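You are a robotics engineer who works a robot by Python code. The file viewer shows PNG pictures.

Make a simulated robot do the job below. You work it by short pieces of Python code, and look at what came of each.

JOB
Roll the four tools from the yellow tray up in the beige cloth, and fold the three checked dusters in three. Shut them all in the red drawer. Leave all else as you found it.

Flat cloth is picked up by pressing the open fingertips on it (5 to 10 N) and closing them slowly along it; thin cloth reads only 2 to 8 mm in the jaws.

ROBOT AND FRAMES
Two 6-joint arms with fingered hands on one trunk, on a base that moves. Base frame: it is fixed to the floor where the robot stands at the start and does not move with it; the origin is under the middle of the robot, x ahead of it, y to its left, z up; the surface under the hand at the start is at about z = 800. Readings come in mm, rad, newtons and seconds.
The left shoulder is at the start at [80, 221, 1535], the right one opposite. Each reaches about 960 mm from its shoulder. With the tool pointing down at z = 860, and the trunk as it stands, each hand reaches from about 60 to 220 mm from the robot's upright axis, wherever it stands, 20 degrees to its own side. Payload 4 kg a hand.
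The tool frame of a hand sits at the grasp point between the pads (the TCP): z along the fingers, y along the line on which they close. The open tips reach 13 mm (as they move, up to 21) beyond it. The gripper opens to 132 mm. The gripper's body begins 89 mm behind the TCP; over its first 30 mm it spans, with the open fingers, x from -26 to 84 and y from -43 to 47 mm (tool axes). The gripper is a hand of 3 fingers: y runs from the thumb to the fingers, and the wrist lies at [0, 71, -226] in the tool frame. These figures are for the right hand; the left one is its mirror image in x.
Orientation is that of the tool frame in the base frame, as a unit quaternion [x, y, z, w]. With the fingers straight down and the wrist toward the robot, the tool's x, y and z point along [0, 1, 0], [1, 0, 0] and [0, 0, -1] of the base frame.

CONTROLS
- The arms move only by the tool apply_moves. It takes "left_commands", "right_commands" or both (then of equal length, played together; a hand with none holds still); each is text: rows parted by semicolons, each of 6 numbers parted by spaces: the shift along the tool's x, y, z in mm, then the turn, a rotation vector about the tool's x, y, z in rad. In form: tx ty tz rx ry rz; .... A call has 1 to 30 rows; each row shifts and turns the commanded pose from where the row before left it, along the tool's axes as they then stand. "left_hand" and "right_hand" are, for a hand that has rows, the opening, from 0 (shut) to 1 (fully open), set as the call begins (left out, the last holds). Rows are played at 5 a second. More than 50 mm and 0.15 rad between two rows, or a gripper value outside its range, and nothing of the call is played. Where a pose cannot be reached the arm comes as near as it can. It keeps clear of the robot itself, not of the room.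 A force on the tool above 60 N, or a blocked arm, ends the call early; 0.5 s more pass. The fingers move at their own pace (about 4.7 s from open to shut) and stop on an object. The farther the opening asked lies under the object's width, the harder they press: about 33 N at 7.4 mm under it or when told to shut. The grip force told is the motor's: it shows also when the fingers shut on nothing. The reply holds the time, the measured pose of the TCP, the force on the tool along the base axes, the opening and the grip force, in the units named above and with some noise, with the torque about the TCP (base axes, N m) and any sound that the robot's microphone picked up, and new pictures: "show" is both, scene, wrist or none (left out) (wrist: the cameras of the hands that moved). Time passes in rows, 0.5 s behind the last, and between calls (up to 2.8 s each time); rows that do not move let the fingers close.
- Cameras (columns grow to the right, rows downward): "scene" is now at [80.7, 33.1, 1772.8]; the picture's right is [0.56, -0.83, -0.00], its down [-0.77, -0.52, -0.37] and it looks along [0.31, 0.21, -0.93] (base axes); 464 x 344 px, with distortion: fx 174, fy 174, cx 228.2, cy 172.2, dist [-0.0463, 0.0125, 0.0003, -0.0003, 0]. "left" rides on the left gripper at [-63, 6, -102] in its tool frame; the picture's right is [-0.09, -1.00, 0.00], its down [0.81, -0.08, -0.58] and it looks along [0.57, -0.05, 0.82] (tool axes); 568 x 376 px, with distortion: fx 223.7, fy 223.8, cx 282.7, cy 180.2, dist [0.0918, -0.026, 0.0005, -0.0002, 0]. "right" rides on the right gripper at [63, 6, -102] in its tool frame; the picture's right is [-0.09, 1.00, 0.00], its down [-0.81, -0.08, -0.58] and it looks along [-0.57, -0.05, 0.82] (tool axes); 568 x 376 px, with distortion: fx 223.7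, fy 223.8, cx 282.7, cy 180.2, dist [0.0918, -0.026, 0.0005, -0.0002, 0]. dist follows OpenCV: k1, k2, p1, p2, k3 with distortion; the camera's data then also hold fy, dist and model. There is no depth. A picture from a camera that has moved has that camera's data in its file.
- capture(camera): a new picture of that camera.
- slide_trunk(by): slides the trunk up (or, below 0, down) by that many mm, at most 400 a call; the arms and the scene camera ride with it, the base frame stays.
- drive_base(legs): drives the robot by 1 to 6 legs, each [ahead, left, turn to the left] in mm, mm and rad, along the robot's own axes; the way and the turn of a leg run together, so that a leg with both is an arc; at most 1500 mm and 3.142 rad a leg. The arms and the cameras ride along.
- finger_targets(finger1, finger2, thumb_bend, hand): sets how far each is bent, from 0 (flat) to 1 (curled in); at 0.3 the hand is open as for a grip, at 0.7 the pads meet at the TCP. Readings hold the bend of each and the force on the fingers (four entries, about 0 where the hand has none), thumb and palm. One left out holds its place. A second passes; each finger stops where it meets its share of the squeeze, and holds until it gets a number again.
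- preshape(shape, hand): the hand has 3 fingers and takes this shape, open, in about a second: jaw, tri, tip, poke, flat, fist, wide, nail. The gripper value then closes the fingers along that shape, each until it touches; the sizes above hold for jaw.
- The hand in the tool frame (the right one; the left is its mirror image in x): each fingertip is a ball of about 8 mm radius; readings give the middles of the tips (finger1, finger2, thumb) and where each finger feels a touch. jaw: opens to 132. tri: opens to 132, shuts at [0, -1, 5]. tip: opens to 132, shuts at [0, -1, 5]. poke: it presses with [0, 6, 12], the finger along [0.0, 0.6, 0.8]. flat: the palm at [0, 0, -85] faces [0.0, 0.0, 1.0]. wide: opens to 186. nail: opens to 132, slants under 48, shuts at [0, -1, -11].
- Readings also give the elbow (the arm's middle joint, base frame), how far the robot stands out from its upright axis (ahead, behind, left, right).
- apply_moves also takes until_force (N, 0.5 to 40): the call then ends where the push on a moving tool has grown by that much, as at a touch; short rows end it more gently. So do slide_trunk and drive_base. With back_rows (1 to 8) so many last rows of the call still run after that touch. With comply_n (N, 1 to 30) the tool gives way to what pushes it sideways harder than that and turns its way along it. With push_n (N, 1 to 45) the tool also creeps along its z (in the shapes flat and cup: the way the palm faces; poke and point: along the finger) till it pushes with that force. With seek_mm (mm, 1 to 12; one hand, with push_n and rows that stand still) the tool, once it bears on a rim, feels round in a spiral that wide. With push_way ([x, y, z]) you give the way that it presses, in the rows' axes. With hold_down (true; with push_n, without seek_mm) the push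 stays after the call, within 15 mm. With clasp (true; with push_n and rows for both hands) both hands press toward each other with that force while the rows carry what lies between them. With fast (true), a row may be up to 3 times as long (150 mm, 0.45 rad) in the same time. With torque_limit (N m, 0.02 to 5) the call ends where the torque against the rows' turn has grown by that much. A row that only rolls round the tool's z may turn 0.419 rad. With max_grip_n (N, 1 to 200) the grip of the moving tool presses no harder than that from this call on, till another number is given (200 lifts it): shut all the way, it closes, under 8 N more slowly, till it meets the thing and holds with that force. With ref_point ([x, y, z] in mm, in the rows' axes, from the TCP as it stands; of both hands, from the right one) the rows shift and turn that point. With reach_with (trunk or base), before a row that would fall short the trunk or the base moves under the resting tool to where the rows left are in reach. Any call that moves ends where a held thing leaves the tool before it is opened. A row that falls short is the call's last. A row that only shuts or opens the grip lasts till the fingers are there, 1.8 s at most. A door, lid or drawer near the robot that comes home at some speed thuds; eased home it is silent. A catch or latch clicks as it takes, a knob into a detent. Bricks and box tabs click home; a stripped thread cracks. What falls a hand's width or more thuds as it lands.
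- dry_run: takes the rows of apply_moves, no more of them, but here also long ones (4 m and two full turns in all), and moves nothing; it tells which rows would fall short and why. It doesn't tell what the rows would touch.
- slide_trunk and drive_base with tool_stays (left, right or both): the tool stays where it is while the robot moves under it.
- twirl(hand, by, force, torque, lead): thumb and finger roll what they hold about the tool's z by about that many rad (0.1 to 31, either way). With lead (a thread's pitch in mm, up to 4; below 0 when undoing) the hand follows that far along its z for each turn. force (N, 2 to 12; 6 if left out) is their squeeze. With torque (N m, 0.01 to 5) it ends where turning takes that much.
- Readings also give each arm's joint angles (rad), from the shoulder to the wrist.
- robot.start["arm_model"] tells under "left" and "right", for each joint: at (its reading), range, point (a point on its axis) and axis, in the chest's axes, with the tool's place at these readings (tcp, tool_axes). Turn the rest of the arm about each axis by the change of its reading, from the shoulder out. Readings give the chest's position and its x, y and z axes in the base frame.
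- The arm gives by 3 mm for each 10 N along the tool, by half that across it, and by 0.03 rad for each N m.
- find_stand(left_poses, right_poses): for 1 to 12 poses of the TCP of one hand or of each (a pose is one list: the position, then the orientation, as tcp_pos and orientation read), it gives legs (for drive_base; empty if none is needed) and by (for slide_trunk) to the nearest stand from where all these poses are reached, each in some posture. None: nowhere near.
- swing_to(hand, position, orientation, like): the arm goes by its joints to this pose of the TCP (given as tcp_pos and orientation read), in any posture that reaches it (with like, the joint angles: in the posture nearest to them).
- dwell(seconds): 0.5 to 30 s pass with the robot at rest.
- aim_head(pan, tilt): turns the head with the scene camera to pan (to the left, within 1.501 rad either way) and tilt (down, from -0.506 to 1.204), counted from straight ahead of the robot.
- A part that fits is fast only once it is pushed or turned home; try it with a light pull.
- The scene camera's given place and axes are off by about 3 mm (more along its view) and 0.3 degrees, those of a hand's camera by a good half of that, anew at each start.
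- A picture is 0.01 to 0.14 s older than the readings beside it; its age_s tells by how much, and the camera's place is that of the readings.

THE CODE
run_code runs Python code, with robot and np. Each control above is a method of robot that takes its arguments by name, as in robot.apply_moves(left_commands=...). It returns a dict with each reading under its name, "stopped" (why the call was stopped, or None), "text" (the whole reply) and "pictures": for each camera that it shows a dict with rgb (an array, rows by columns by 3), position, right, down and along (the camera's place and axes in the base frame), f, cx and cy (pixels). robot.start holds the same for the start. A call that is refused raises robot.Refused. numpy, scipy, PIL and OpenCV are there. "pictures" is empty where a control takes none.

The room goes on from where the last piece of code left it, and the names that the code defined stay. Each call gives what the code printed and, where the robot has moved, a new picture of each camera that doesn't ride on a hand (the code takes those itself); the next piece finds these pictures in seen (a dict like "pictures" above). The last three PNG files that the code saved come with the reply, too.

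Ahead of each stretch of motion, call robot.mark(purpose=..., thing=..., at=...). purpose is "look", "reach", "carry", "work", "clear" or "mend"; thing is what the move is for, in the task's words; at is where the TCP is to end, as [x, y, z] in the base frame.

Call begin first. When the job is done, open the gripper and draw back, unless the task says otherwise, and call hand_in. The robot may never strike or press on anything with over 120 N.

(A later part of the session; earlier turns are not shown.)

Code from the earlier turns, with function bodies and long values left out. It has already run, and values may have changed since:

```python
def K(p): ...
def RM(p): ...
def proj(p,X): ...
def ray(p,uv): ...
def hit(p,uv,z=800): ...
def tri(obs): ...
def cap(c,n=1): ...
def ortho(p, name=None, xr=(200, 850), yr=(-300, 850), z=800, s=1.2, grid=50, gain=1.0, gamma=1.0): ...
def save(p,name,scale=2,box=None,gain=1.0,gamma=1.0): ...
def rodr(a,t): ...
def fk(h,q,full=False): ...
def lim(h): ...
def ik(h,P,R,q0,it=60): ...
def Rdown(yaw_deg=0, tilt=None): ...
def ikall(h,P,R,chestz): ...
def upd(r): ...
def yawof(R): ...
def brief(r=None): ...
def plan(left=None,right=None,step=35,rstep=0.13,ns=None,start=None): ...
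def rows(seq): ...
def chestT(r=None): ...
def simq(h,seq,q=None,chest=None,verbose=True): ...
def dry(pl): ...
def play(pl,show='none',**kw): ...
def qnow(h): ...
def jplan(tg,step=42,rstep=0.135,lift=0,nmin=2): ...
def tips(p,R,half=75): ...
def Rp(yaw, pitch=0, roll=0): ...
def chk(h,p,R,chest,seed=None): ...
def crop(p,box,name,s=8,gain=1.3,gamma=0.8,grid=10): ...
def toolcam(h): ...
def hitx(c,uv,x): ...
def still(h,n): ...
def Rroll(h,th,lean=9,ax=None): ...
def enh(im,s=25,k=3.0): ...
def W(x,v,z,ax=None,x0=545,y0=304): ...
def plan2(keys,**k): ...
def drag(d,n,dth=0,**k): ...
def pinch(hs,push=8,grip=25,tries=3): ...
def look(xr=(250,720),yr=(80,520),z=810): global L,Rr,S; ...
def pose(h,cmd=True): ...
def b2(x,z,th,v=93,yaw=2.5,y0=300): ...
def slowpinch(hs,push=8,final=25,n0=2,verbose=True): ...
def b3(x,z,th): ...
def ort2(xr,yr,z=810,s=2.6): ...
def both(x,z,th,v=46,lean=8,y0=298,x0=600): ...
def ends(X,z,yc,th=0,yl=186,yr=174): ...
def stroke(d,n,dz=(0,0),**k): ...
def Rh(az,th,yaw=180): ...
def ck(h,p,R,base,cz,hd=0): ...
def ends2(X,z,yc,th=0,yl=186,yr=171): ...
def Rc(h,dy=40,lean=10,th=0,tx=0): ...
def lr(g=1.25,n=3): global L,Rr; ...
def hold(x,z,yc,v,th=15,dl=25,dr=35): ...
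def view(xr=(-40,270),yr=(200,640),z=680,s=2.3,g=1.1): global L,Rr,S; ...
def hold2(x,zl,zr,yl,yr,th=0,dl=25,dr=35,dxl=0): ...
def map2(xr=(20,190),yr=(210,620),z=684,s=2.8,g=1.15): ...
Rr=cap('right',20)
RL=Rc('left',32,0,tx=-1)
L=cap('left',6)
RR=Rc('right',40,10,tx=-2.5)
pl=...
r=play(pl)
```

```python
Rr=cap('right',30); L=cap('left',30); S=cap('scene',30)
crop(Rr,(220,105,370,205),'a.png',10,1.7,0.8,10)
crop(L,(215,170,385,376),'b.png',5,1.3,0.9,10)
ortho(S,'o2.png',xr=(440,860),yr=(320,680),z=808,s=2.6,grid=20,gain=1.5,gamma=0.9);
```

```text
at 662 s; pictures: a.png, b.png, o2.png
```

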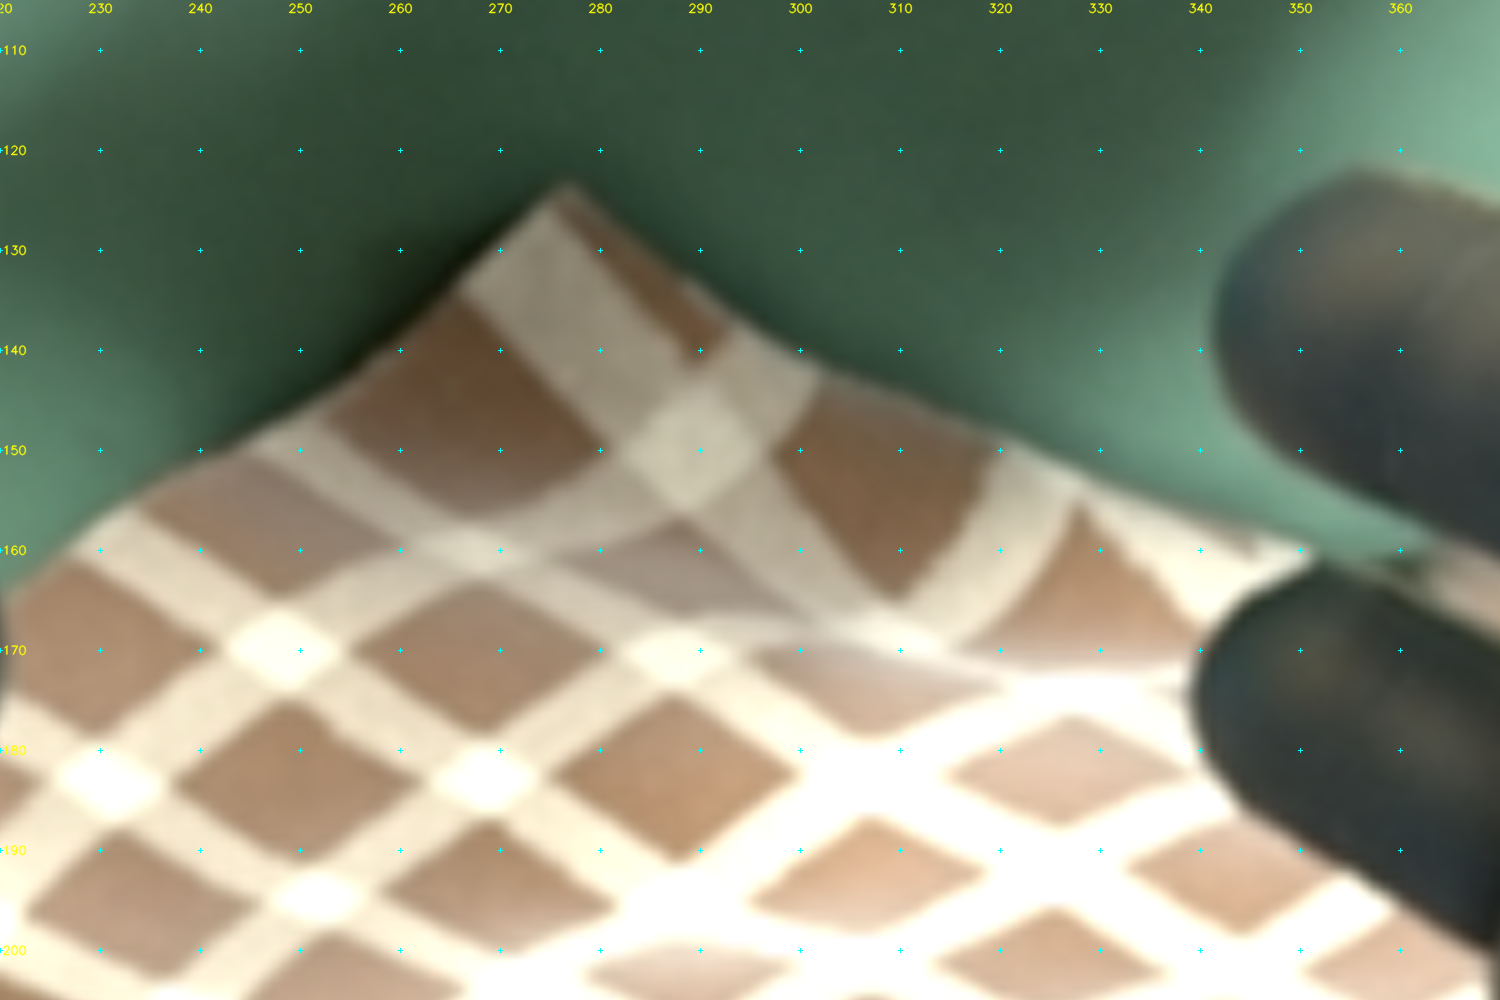

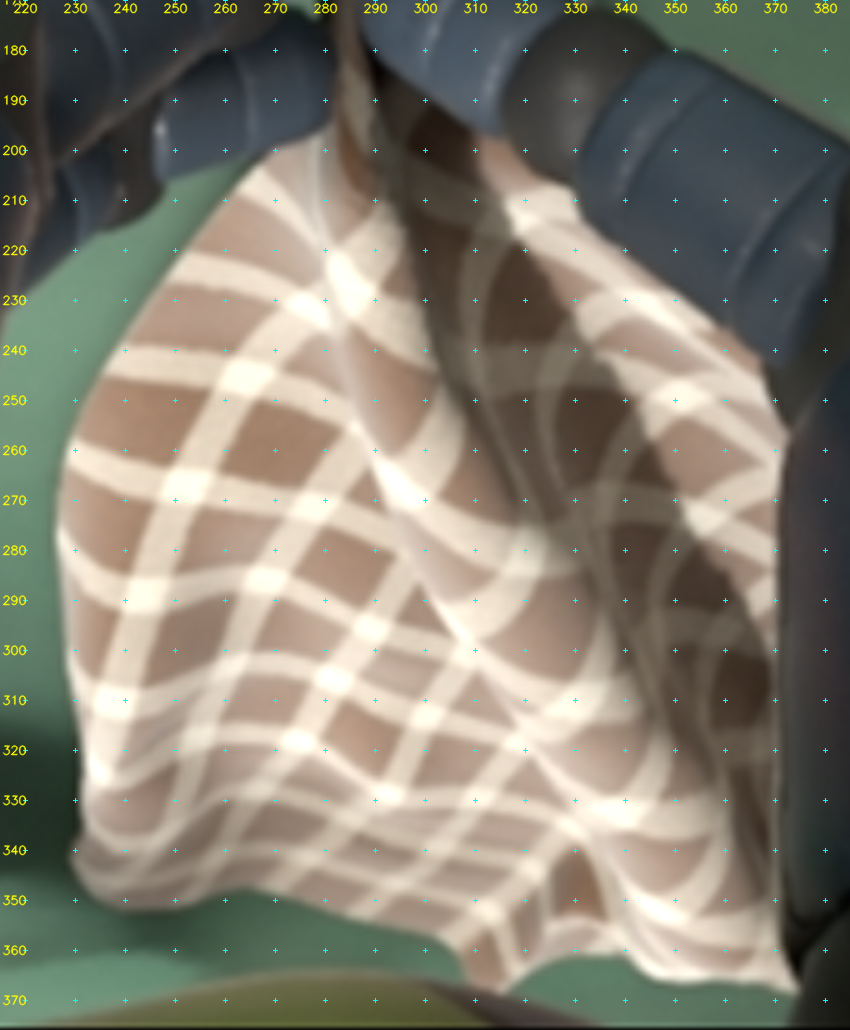

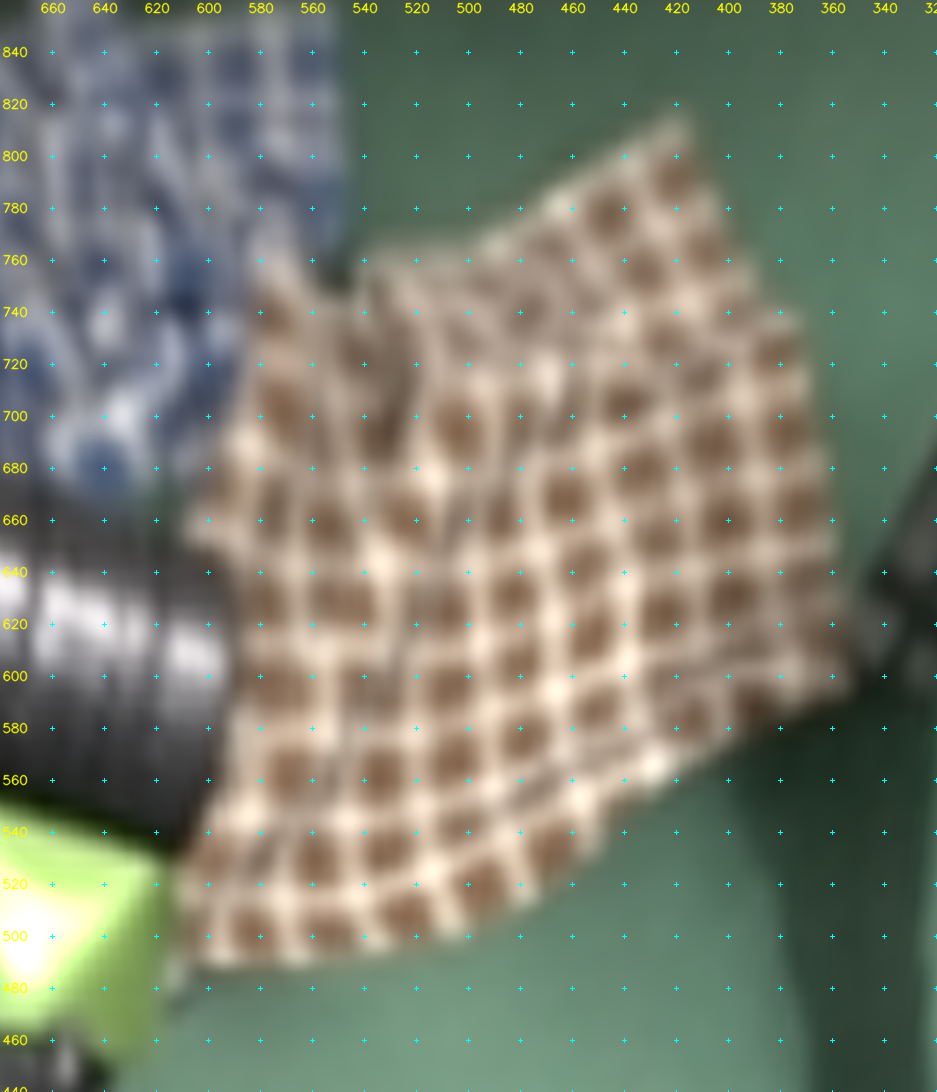

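```python
RS=Rc('right',18,0,10)
pl=plan(right=[([660,368,868],RS),([690,380,840],RS),([693,382,823],RS),([763,428,819],RS)],step=[30,20,8,12])
dry(pl)
```

```text
every row is in reach
right fingertips at the last pose, as now bent (base frame): [[721.0, 429.0, 806.0], [728.0, 452.0, 808.0], [802.0, 414.0, 822.0]]
at 662 s; pictures: scene
```

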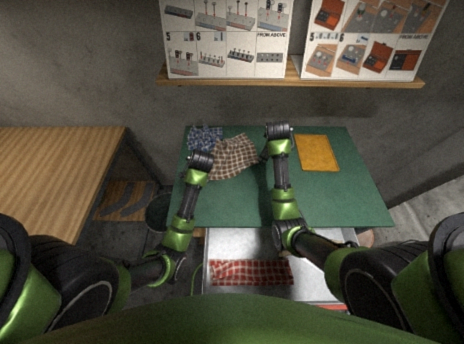

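```python
robot.mark(purpose='work',thing='brown checked duster',at=[772,428,823])
pl=plan(right=[([670,368,866],RS),([704,380,842],RS),([708,381,827],RS)],step=[30,20,8])
r=play(pl,right_hand=0.45); brief()
p,R=pose('right')
pl=plan(right=[(p,R),(p+[64,47,0],R)],ns=[3,9]); dry(pl)
r=play(pl,push_n=3); brief()
lr(1.4); ortho(Rr,'o.png',xr=(560,820),yr=(300,560),z=803,s=4,grid=20,gain=1.6,gamma=0.85)
S=cap('scene',20); ortho(S,'o2.png',xr=(440,860),yr=(300,680),z=805,s=2.4,grid=20,gain=1.5,gamma=0.9);
```

```text
t 665.3 stopped None base [-42.0, 508.7, 0.007] chest z 1295.5
  left [469.0, 640.3, 836.9] yaw -147.6 z [-0.01 -0.01 -1.  ] F [-0.4, -0.2, 0.1] open 11.0 grip 24.7 ff [0.0, 0.1, 0.0, 0.0, 0.0, 0.1] q [-0.32  0.1   1.99 -0.51 -1.61 -2.4 ]
  right [708.2, 380.9, 827.0] yaw 161.8 z [ 0.17 -0.01 -0.99] F [-0.3, 0.5, 0.5] open 58.6 grip 0.1 ff [0.1, 0.0, 0.0, 0.0, 0.0, 0.0] q [-0.2   0.56  1.24 -0.42 -1.03 -2.53]
  >> right joints allow a turn about the tool's z of: [1.745, -0.349]
  >> stops so far: 1
every row is in reach
right fingertips at the last pose, as now bent (base frame): [[735.0, 427.0, 816.0], [742.0, 450.0, 817.0], [808.0, 415.0, 830.0]]
t 668.3 stopped None base [-42.0, 508.7, 0.007] chest z 1295.5
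  left [469.1, 640.3, 836.9] yaw -147.6 z [-0.01 -0.01 -1.  ] F [-0.2, -0.2, 0.0] open 11.0 grip 24.9 ff [0.1, 0.1, 0.0, 0.0, 0.1, 0.0] q [-0.32  0.1   1.99 -0.51 -1.61 -2.4 ]
  right [773.7, 426.8, 821.9] yaw 161.8 z [ 0.17 -0.01 -0.99] F [-1.9, -1.3, 2.4] open 59.4 grip 0.1 ff [0.0, 0.1, 0.0, 0.0, 0.0, 0.0] q [-0.25  0.85  0.71 -0.54 -0.84 -2.35]
  >> right joints allow a turn about the tool's z of: [0.349, -0.349]
  >> stops so far: 1
at 668 s; pictures: scene, lr.png, o.png, o2.png
```

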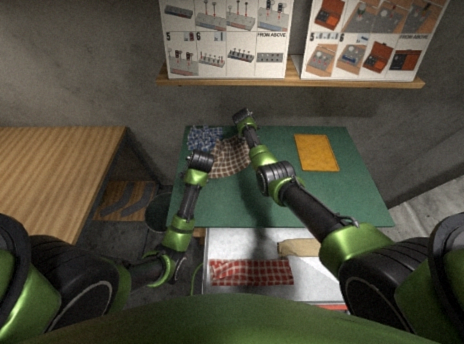

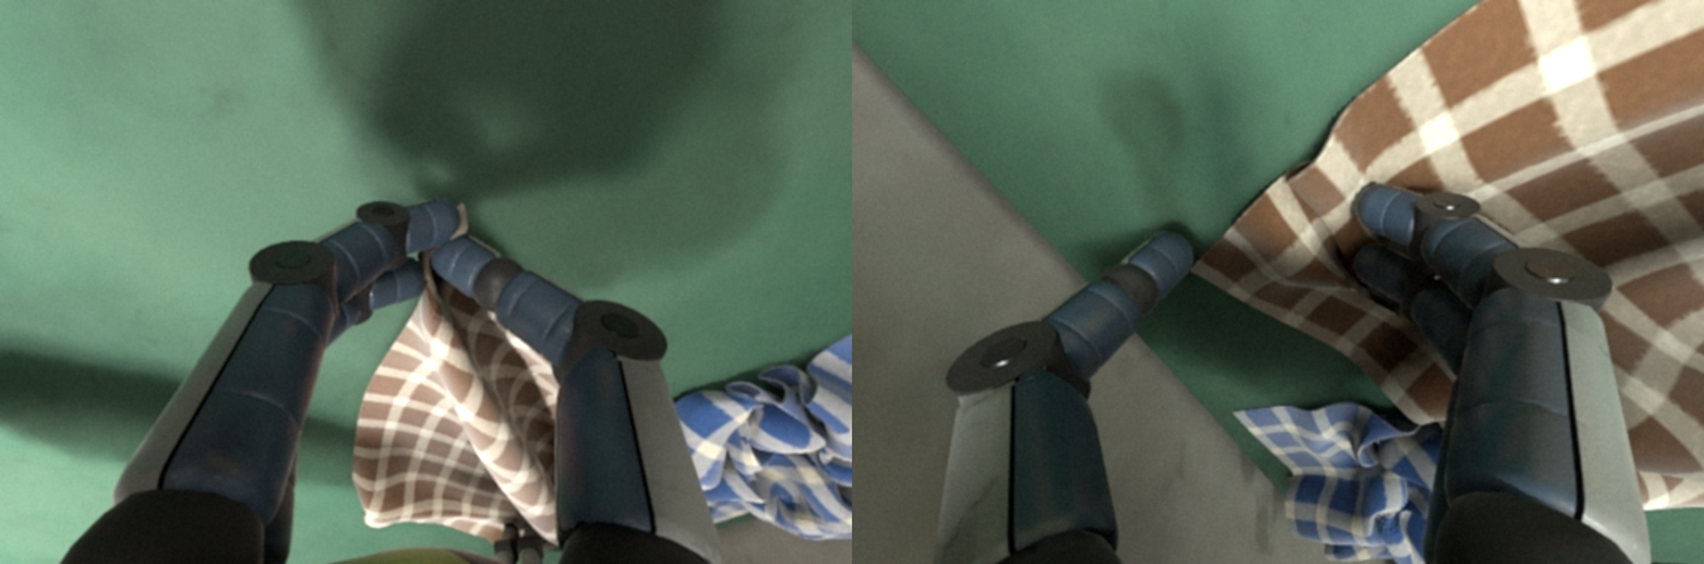

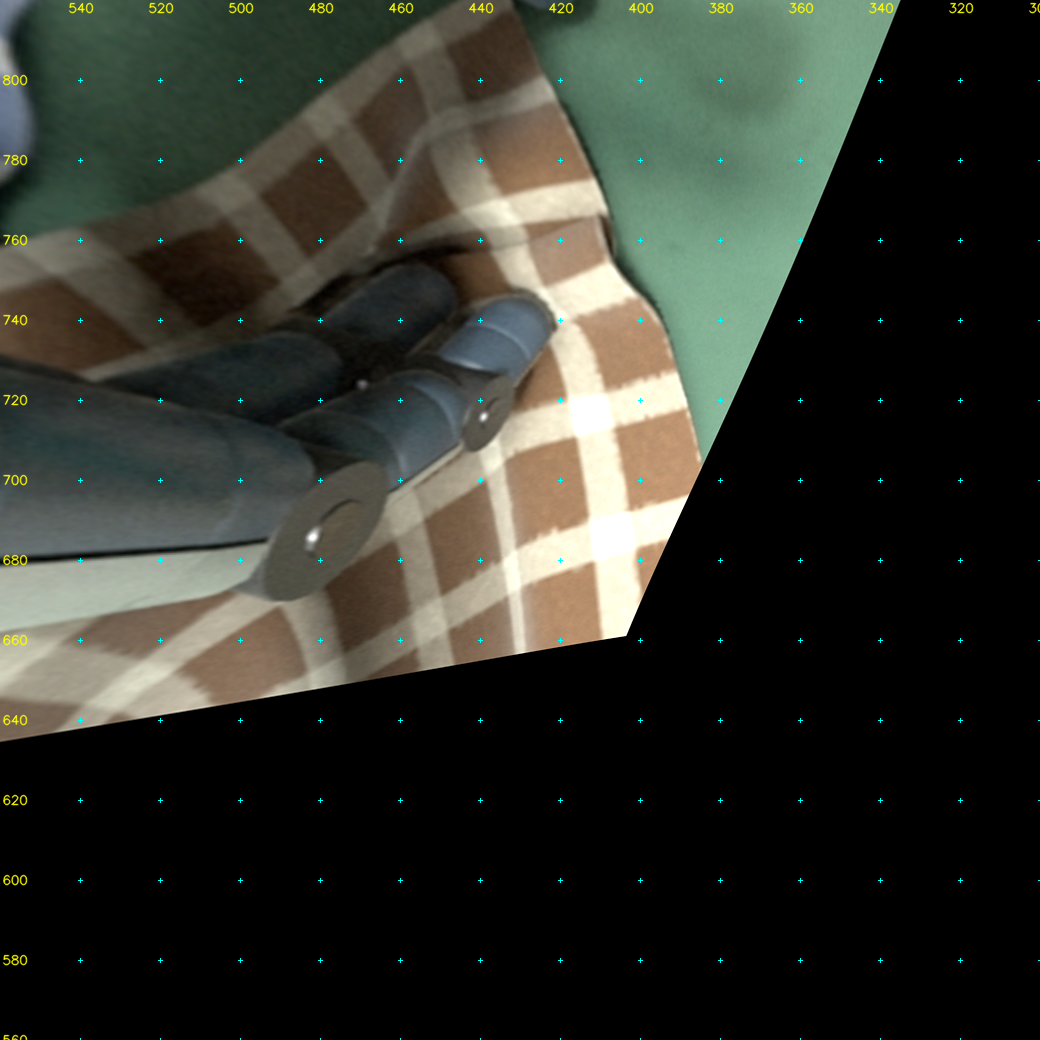

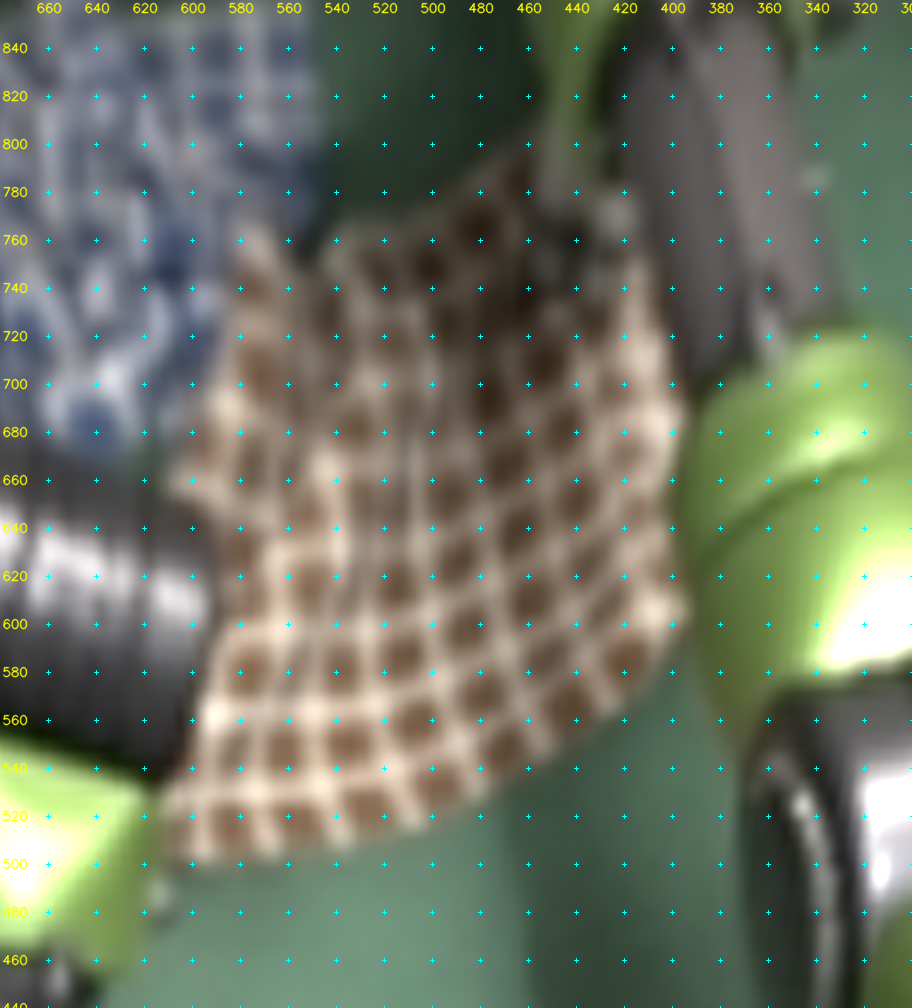

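```python
robot.mark(purpose='reach',thing='brown checked duster',at=[615,385,815])
RR=Rc('right',25,0,tx=-1)
pl=plan(right=[([771,426,850],RS),([690,400,868],Rc('right',22,0,5)),([600,372,872],RR)],step=[14,30,28])
dry(pl); r=play(pl); brief()
lr(1.4,10); ortho(Rr,'o.png',xr=(520,760),yr=(300,540),z=803,s=4.2,grid=20,gain=1.6,gamma=0.85)
S=cap('scene',20); ortho(S,'o2.png',xr=(440,860),yr=(300,680),z=805,s=2.4,grid=20,gain=1.5,gamma=0.9);
```

```text
every row is in reach
right fingertips at the last pose, as now bent (base frame): [[559.0, 377.0, 866.0], [569.0, 399.0, 867.0], [633.0, 356.0, 867.0]]
t 671.0 stopped None base [-42.0, 508.7, 0.007] chest z 1295.5
  left [469.0, 640.2, 836.9] yaw -147.6 z [-0.01 -0.01 -1.  ] F [-0.2, 0.1, -0.4] open 11.0 grip 25.1 ff [0.0, 0.0, 0.0, 0.0, 0.0, 0.0] q [-0.32  0.11  1.99 -0.51 -1.61 -2.4 ]
  right [598.2, 371.6, 872.3] yaw 155.0 z [-0.01  0.02 -1.  ] F [0.0, 0.8, 0.9] open 58.6 grip 0.1 ff [0.1, 0.0, 0.1, 0.1, 0.0, 0.1] q [-0.22  0.43  1.65 -0.39 -1.5  -2.57]
  >> right joints allow a turn about the tool's z of: [1.047, -0.349]
  >> stops so far: 1
at 671 s; pictures: scene, lr.png, o.png, o2.png
```

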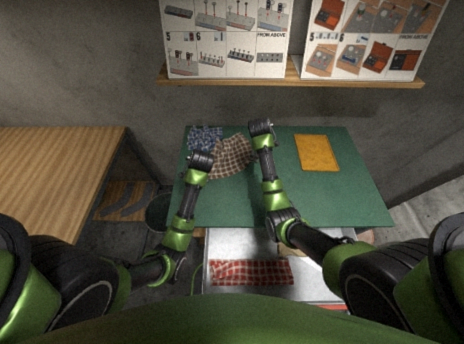

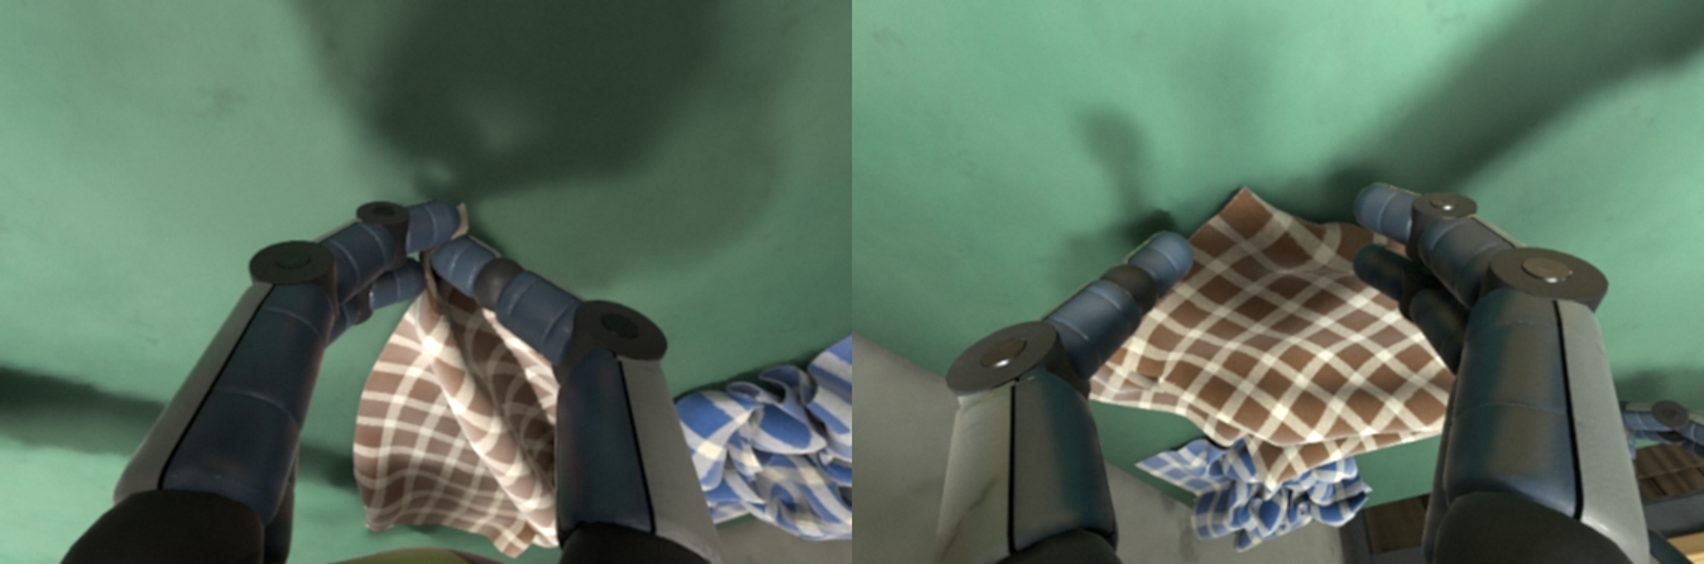

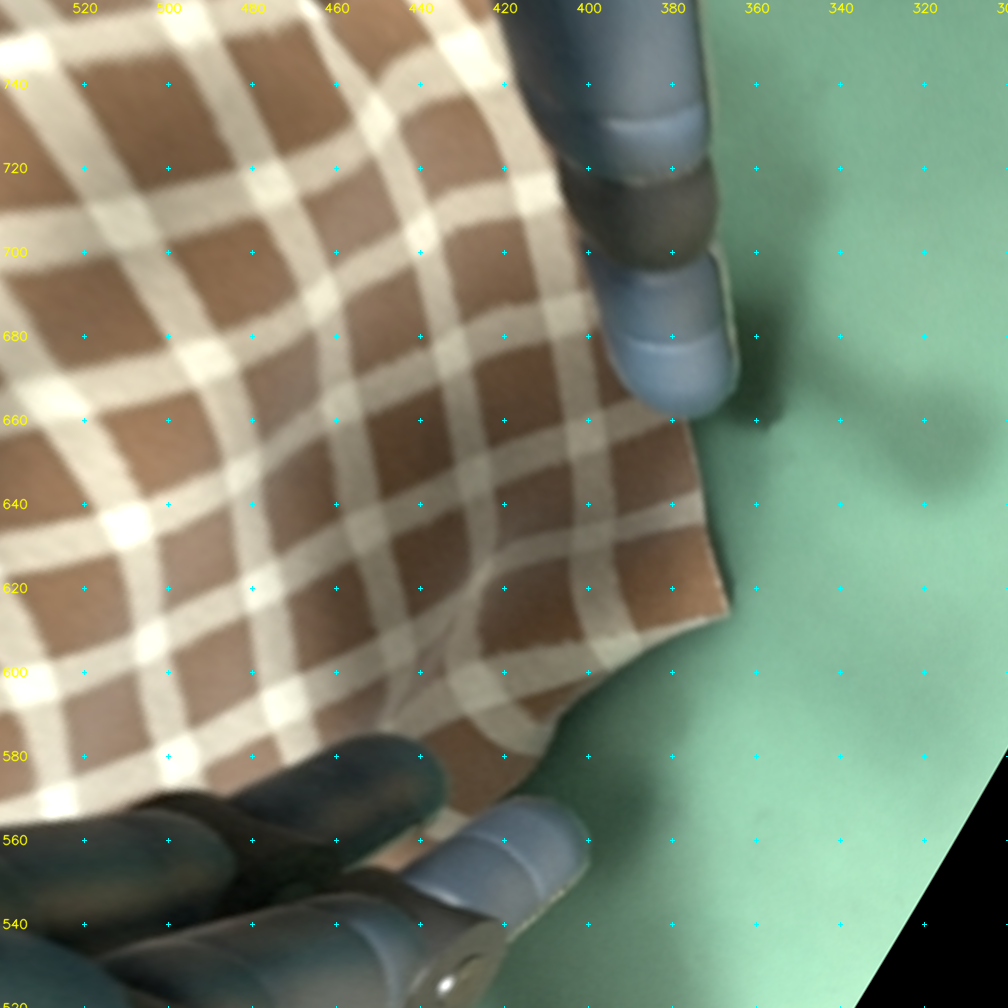

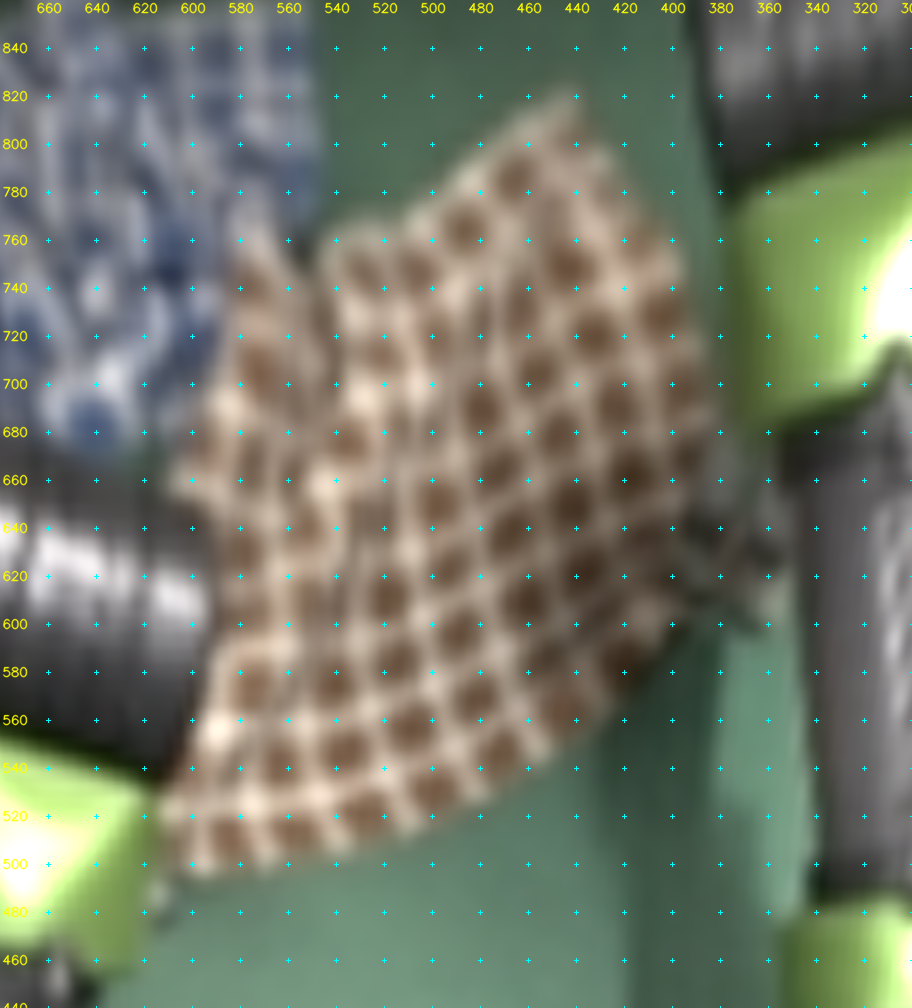

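```python
RR=Rc('right',22,0,tx=-1)
pl=plan(right=[([609,388,835],RR),([610,389,817.5],RR)],step=[16,7])
dry(pl); r=play(pl); brief()
Rr=cap('right',6); crop(Rr,(160,60,410,260),'b.png',5,1.6,0.85,10)
if abs(r['right_tcp_pos'][2]-817.5)<2:
    r=slowpinch('right',push=8,final=25); brief()
Rr=cap('right',6); crop(Rr,(160,60,410,260),'a.png',5,1.6,0.85,10)
```

```text
every row is in reach
right fingertips at the last pose, as now bent (base frame): [[572.0, 392.0, 812.0], [580.0, 414.0, 812.0], [646.0, 375.0, 812.0]]
t 672.6 stopped None base [-42.0, 508.7, 0.007] chest z 1295.5
  left [469.0, 640.3, 836.8] yaw -147.6 z [-0.01 -0.01 -1.  ] F [-0.3, 0.2, -0.2] open 11.0 grip 24.9 ff [0.0, 0.0, 0.0, 0.1, 0.0, 0.0] q [-0.32  0.11  1.99 -0.51 -1.61 -2.4 ]
  right [610.8, 389.3, 817.0] yaw 158.0 z [-0.02  0.01 -1.  ] F [-0.1, 0.1, 1.0] open 58.6 grip 0.2 ff [0.0, 0.1, 0.1, 0.0, 0.0, 0.0] q [-0.24  0.42  1.48 -0.39 -1.35 -2.54]
  >> right joints allow a turn about the tool's z of: [1.396, -0.349]
  >> stops so far: 1
  slow 0  [(22.9, 7.7, 8.3)]
  firm  [(14.5, 25.3, 4.5)]
t 680.4 stopped None base [-42.1, 508.7, 0.007] chest z 1295.5
  left [468.9, 640.2, 837.0] yaw -147.6 z [-0.01 -0.01 -1.  ] F [-0.2, -0.1, -0.1] open 11.0 grip 24.9 ff [0.1, 0.0, 0.0, 0.0, 0.1, 0.0] q [-0.32  0.11  1.99 -0.51 -1.61 -2.4 ]
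  right [610.8, 388.3, 812.8] yaw 158.0 z [-0.01  0.   -1.  ] F [0.9, -0.3, 4.5] open 14.5 grip 25.3 ff [0.0, 0.0, 0.0, 0.0, 0.0, 0.0] q [-0.24  0.42  1.48 -0.4  -1.33 -2.53]
  >> right joints allow a turn about the tool's z of: [1.396, -0.349]
  >> stops so far: 1
at 680 s; pictures: scene, b.png, a.png
```

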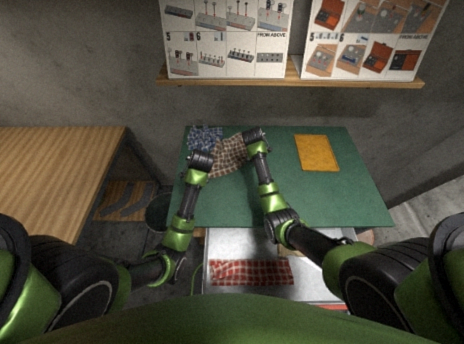

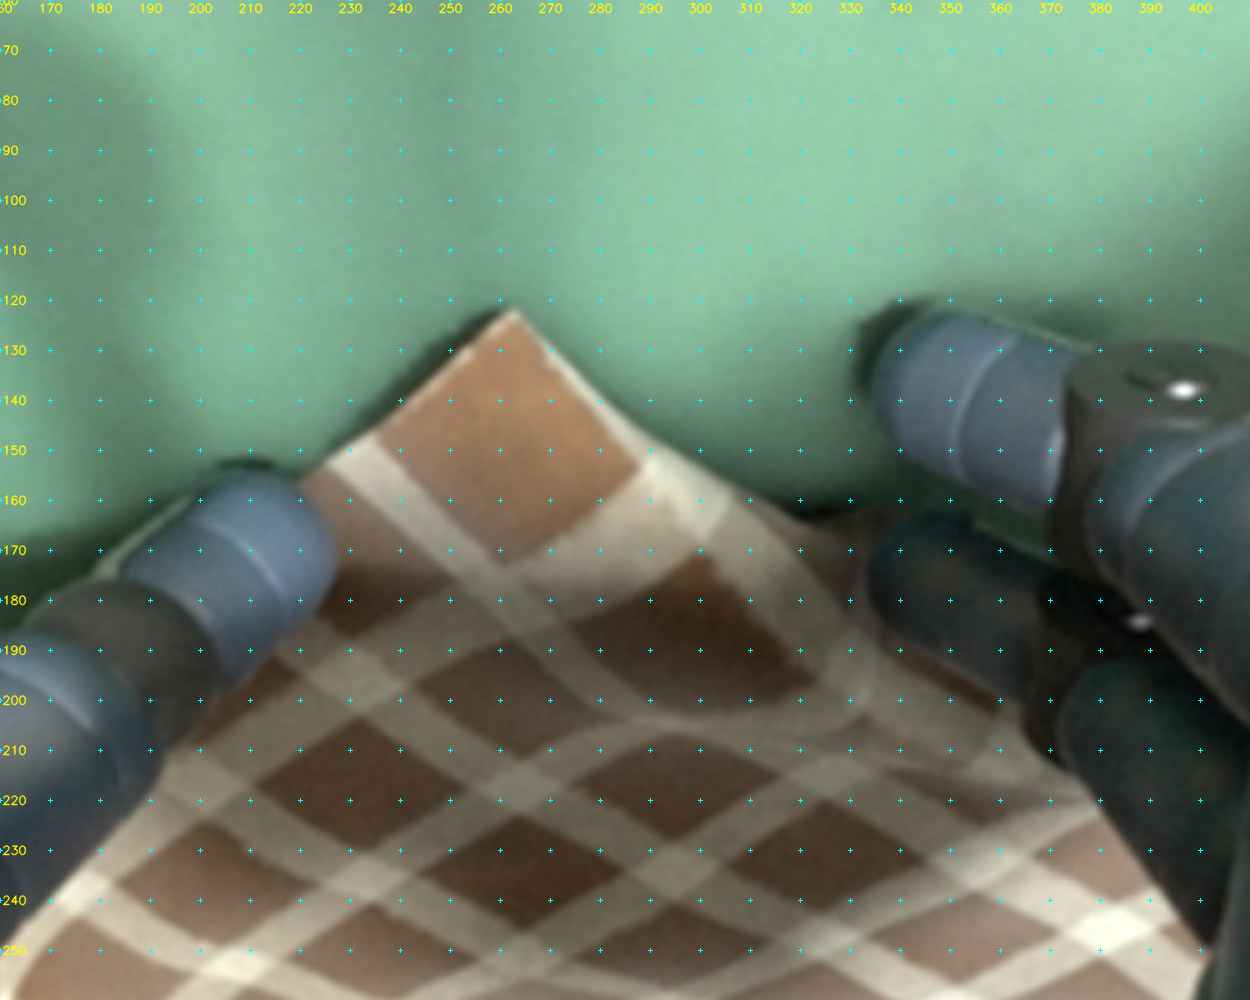

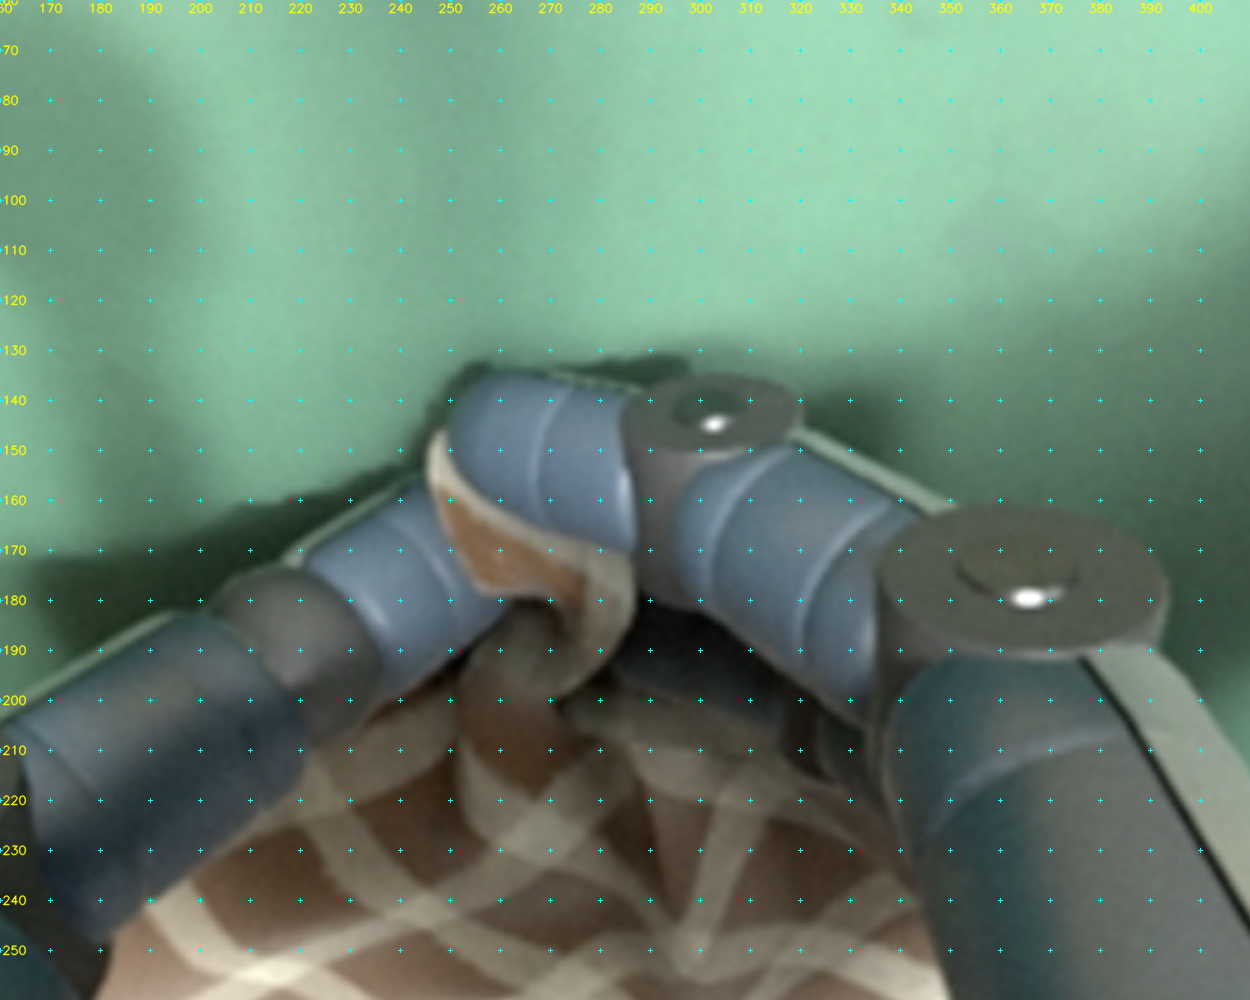

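```python
robot.mark(purpose='carry',thing='brown checked duster',at=[440,225,1075])
RL=pose('left')[1]; RR=pose('right')[1]
k1={'left':([468,638,845],RL),'right':([606,386,830],RR)}
k2={'left':([450,590,895],Rc('left',28,0,5)),'right':([510,303,890],Rc('right',30,0,5))}
k3=hold(440,990,374,146,15)
pl=plan2([k1,k2,k3],step=[7,22,24]); dry(pl)
r=play(pl); brief()
if not r['stopped']:
    r=upd(robot.slide_trunk(by=85)); brief()
lr(1.3,4); S=cap('scene',10); crop(S,(150,100,330,290),'s.png',5,1.3,0.9,0)
```

```text
every row is in reach
left fingertips at the last pose, as now bent (base frame): [[440.0, 532.0, 987.0], [440.0, 507.0, 991.0], [450.0, 525.0, 993.0]]
right fingertips at the last pose, as now bent (base frame): [[439.0, 216.0, 988.0], [442.0, 242.0, 990.0], [454.0, 219.0, 993.0]]
t 684.6 stopped None base [-42.0, 508.7, 0.007] chest z 1295.5
  left [439.7, 519.1, 990.1] yaw -154.3 z [ 0.25 -0.01 -0.97] F [0.1, -0.1, -1.1] open 10.4 grip 25.0 ff [0.0, 0.0, 0.0, 0.0, 0.1, 0.1] q [-0.7   0.26  2.24 -0.79 -1.8  -2.44]
  right [440.2, 228.1, 990.6] yaw 144.0 z [ 0.25 -0.   -0.97] F [-0.5, 0.7, 0.0] open 11.6 grip 25.2 ff [0.2, 0.1, 0.0, 0.1, 0.0, 0.1] q [ 0.06  0.09  2.49 -0.34 -1.7  -2.74]
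  >> left joints allow a turn about the tool's z of: [0.698, -0.349]
  >> right joints allow a turn about the tool's z of: [0.698, -0.175]
  >> stops so far: 1
t 686.4 stopped None base [-42.1, 508.7, 0.007] chest z 1380.9
  left [440.4, 519.3, 1075.0] yaw -154.3 z [ 0.25 -0.01 -0.97] F [-0.3, -0.3, -1.3] open 10.4 grip 25.1 ff [0.0, 0.1, 0.0, 0.0, 0.0, 0.0] q [-0.7   0.26  2.24 -0.79 -1.8  -2.44]
  right [441.0, 228.8, 1074.8] yaw 144.0 z [ 0.25 -0.   -0.97] F [-0.7, 0.5, 0.3] open 11.6 grip 24.6 ff [0.0, 0.0, 0.1, 0.1, 0.1, 0.1] q [ 0.06  0.09  2.49 -0.34 -1.69 -2.73]
  >> stops so far: 1
at 691 s; pictures: scene, lr.png, s.png
```

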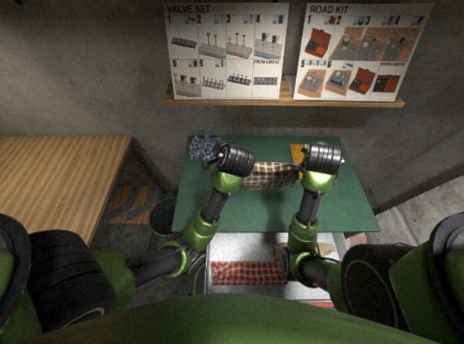

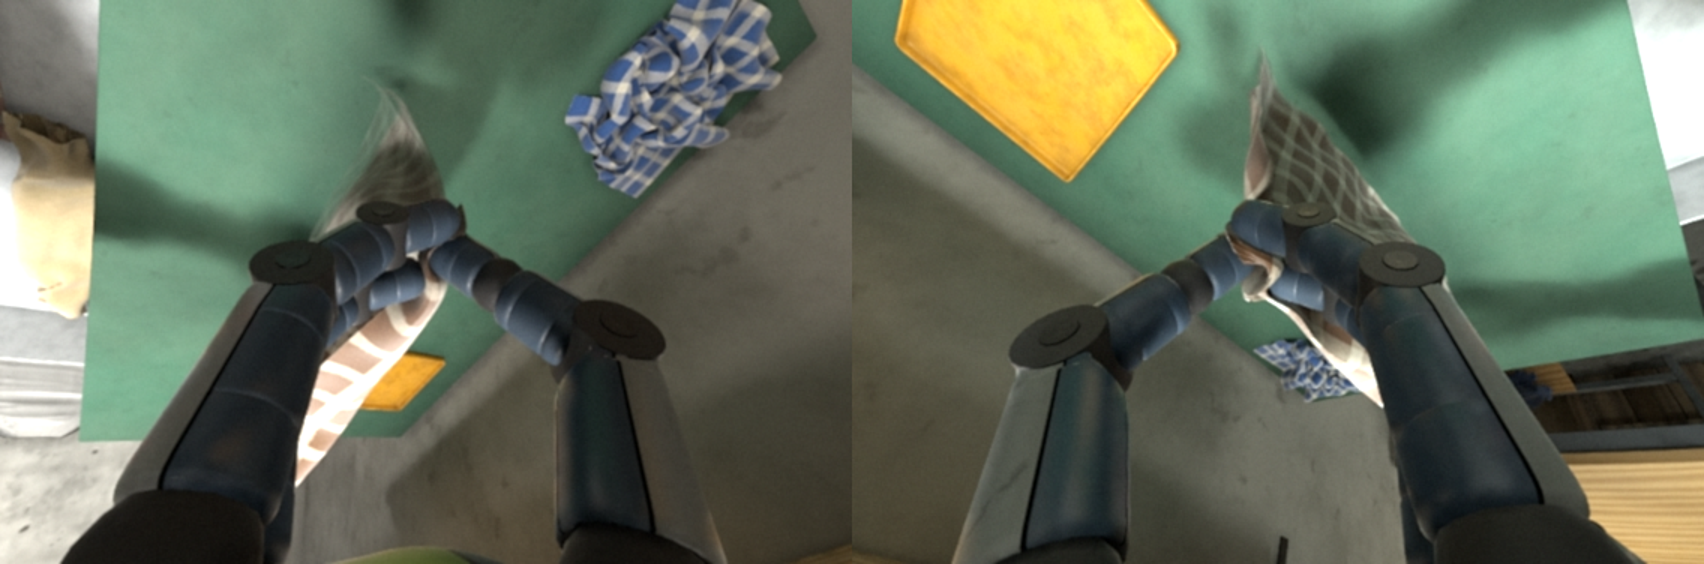

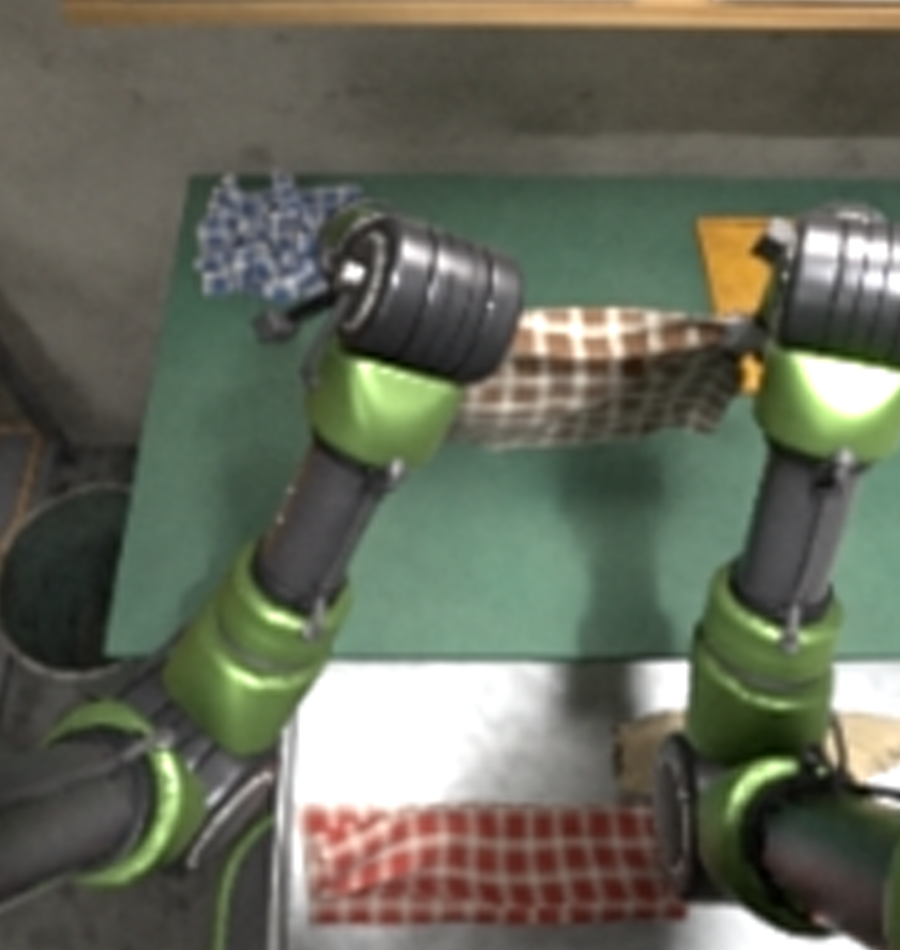

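```python
robot.mark(purpose='carry',thing='brown checked duster',at=[178,266,1075])
r=upd(robot.drive_base(legs=[[0,39,0],[-262,0,-0.005]])); brief()
r=upd(robot.dwell(seconds=2))
lr(1.3,2); S=cap('scene',6); crop(S,(150,100,330,290),'s.png',5,1.3,0.9,10)
```

```text
t 694.4 stopped None base [-303.8, 544.1, 0.003] chest z 1380.9
  left [179.7, 556.8, 1075.1] yaw -154.4 z [ 0.25  0.   -0.97] F [-0.2, -0.5, -1.1] open 10.4 grip 24.7 ff [0.0, 0.0, 0.0, 0.0, 0.0, 0.1] q [-0.71  0.26  2.24 -0.8  -1.8  -2.44]
  right [179.7, 266.3, 1075.0] yaw 143.8 z [ 0.25 -0.   -0.97] F [-0.6, 0.6, -0.1] open 11.6 grip 25.2 ff [0.1, 0.0, 0.0, 0.0, 0.1, 0.0] q [ 0.06  0.09  2.49 -0.34 -1.69 -2.73]
  >> stops so far: 1
at 698 s; pictures: scene, lr.png, s.png
```

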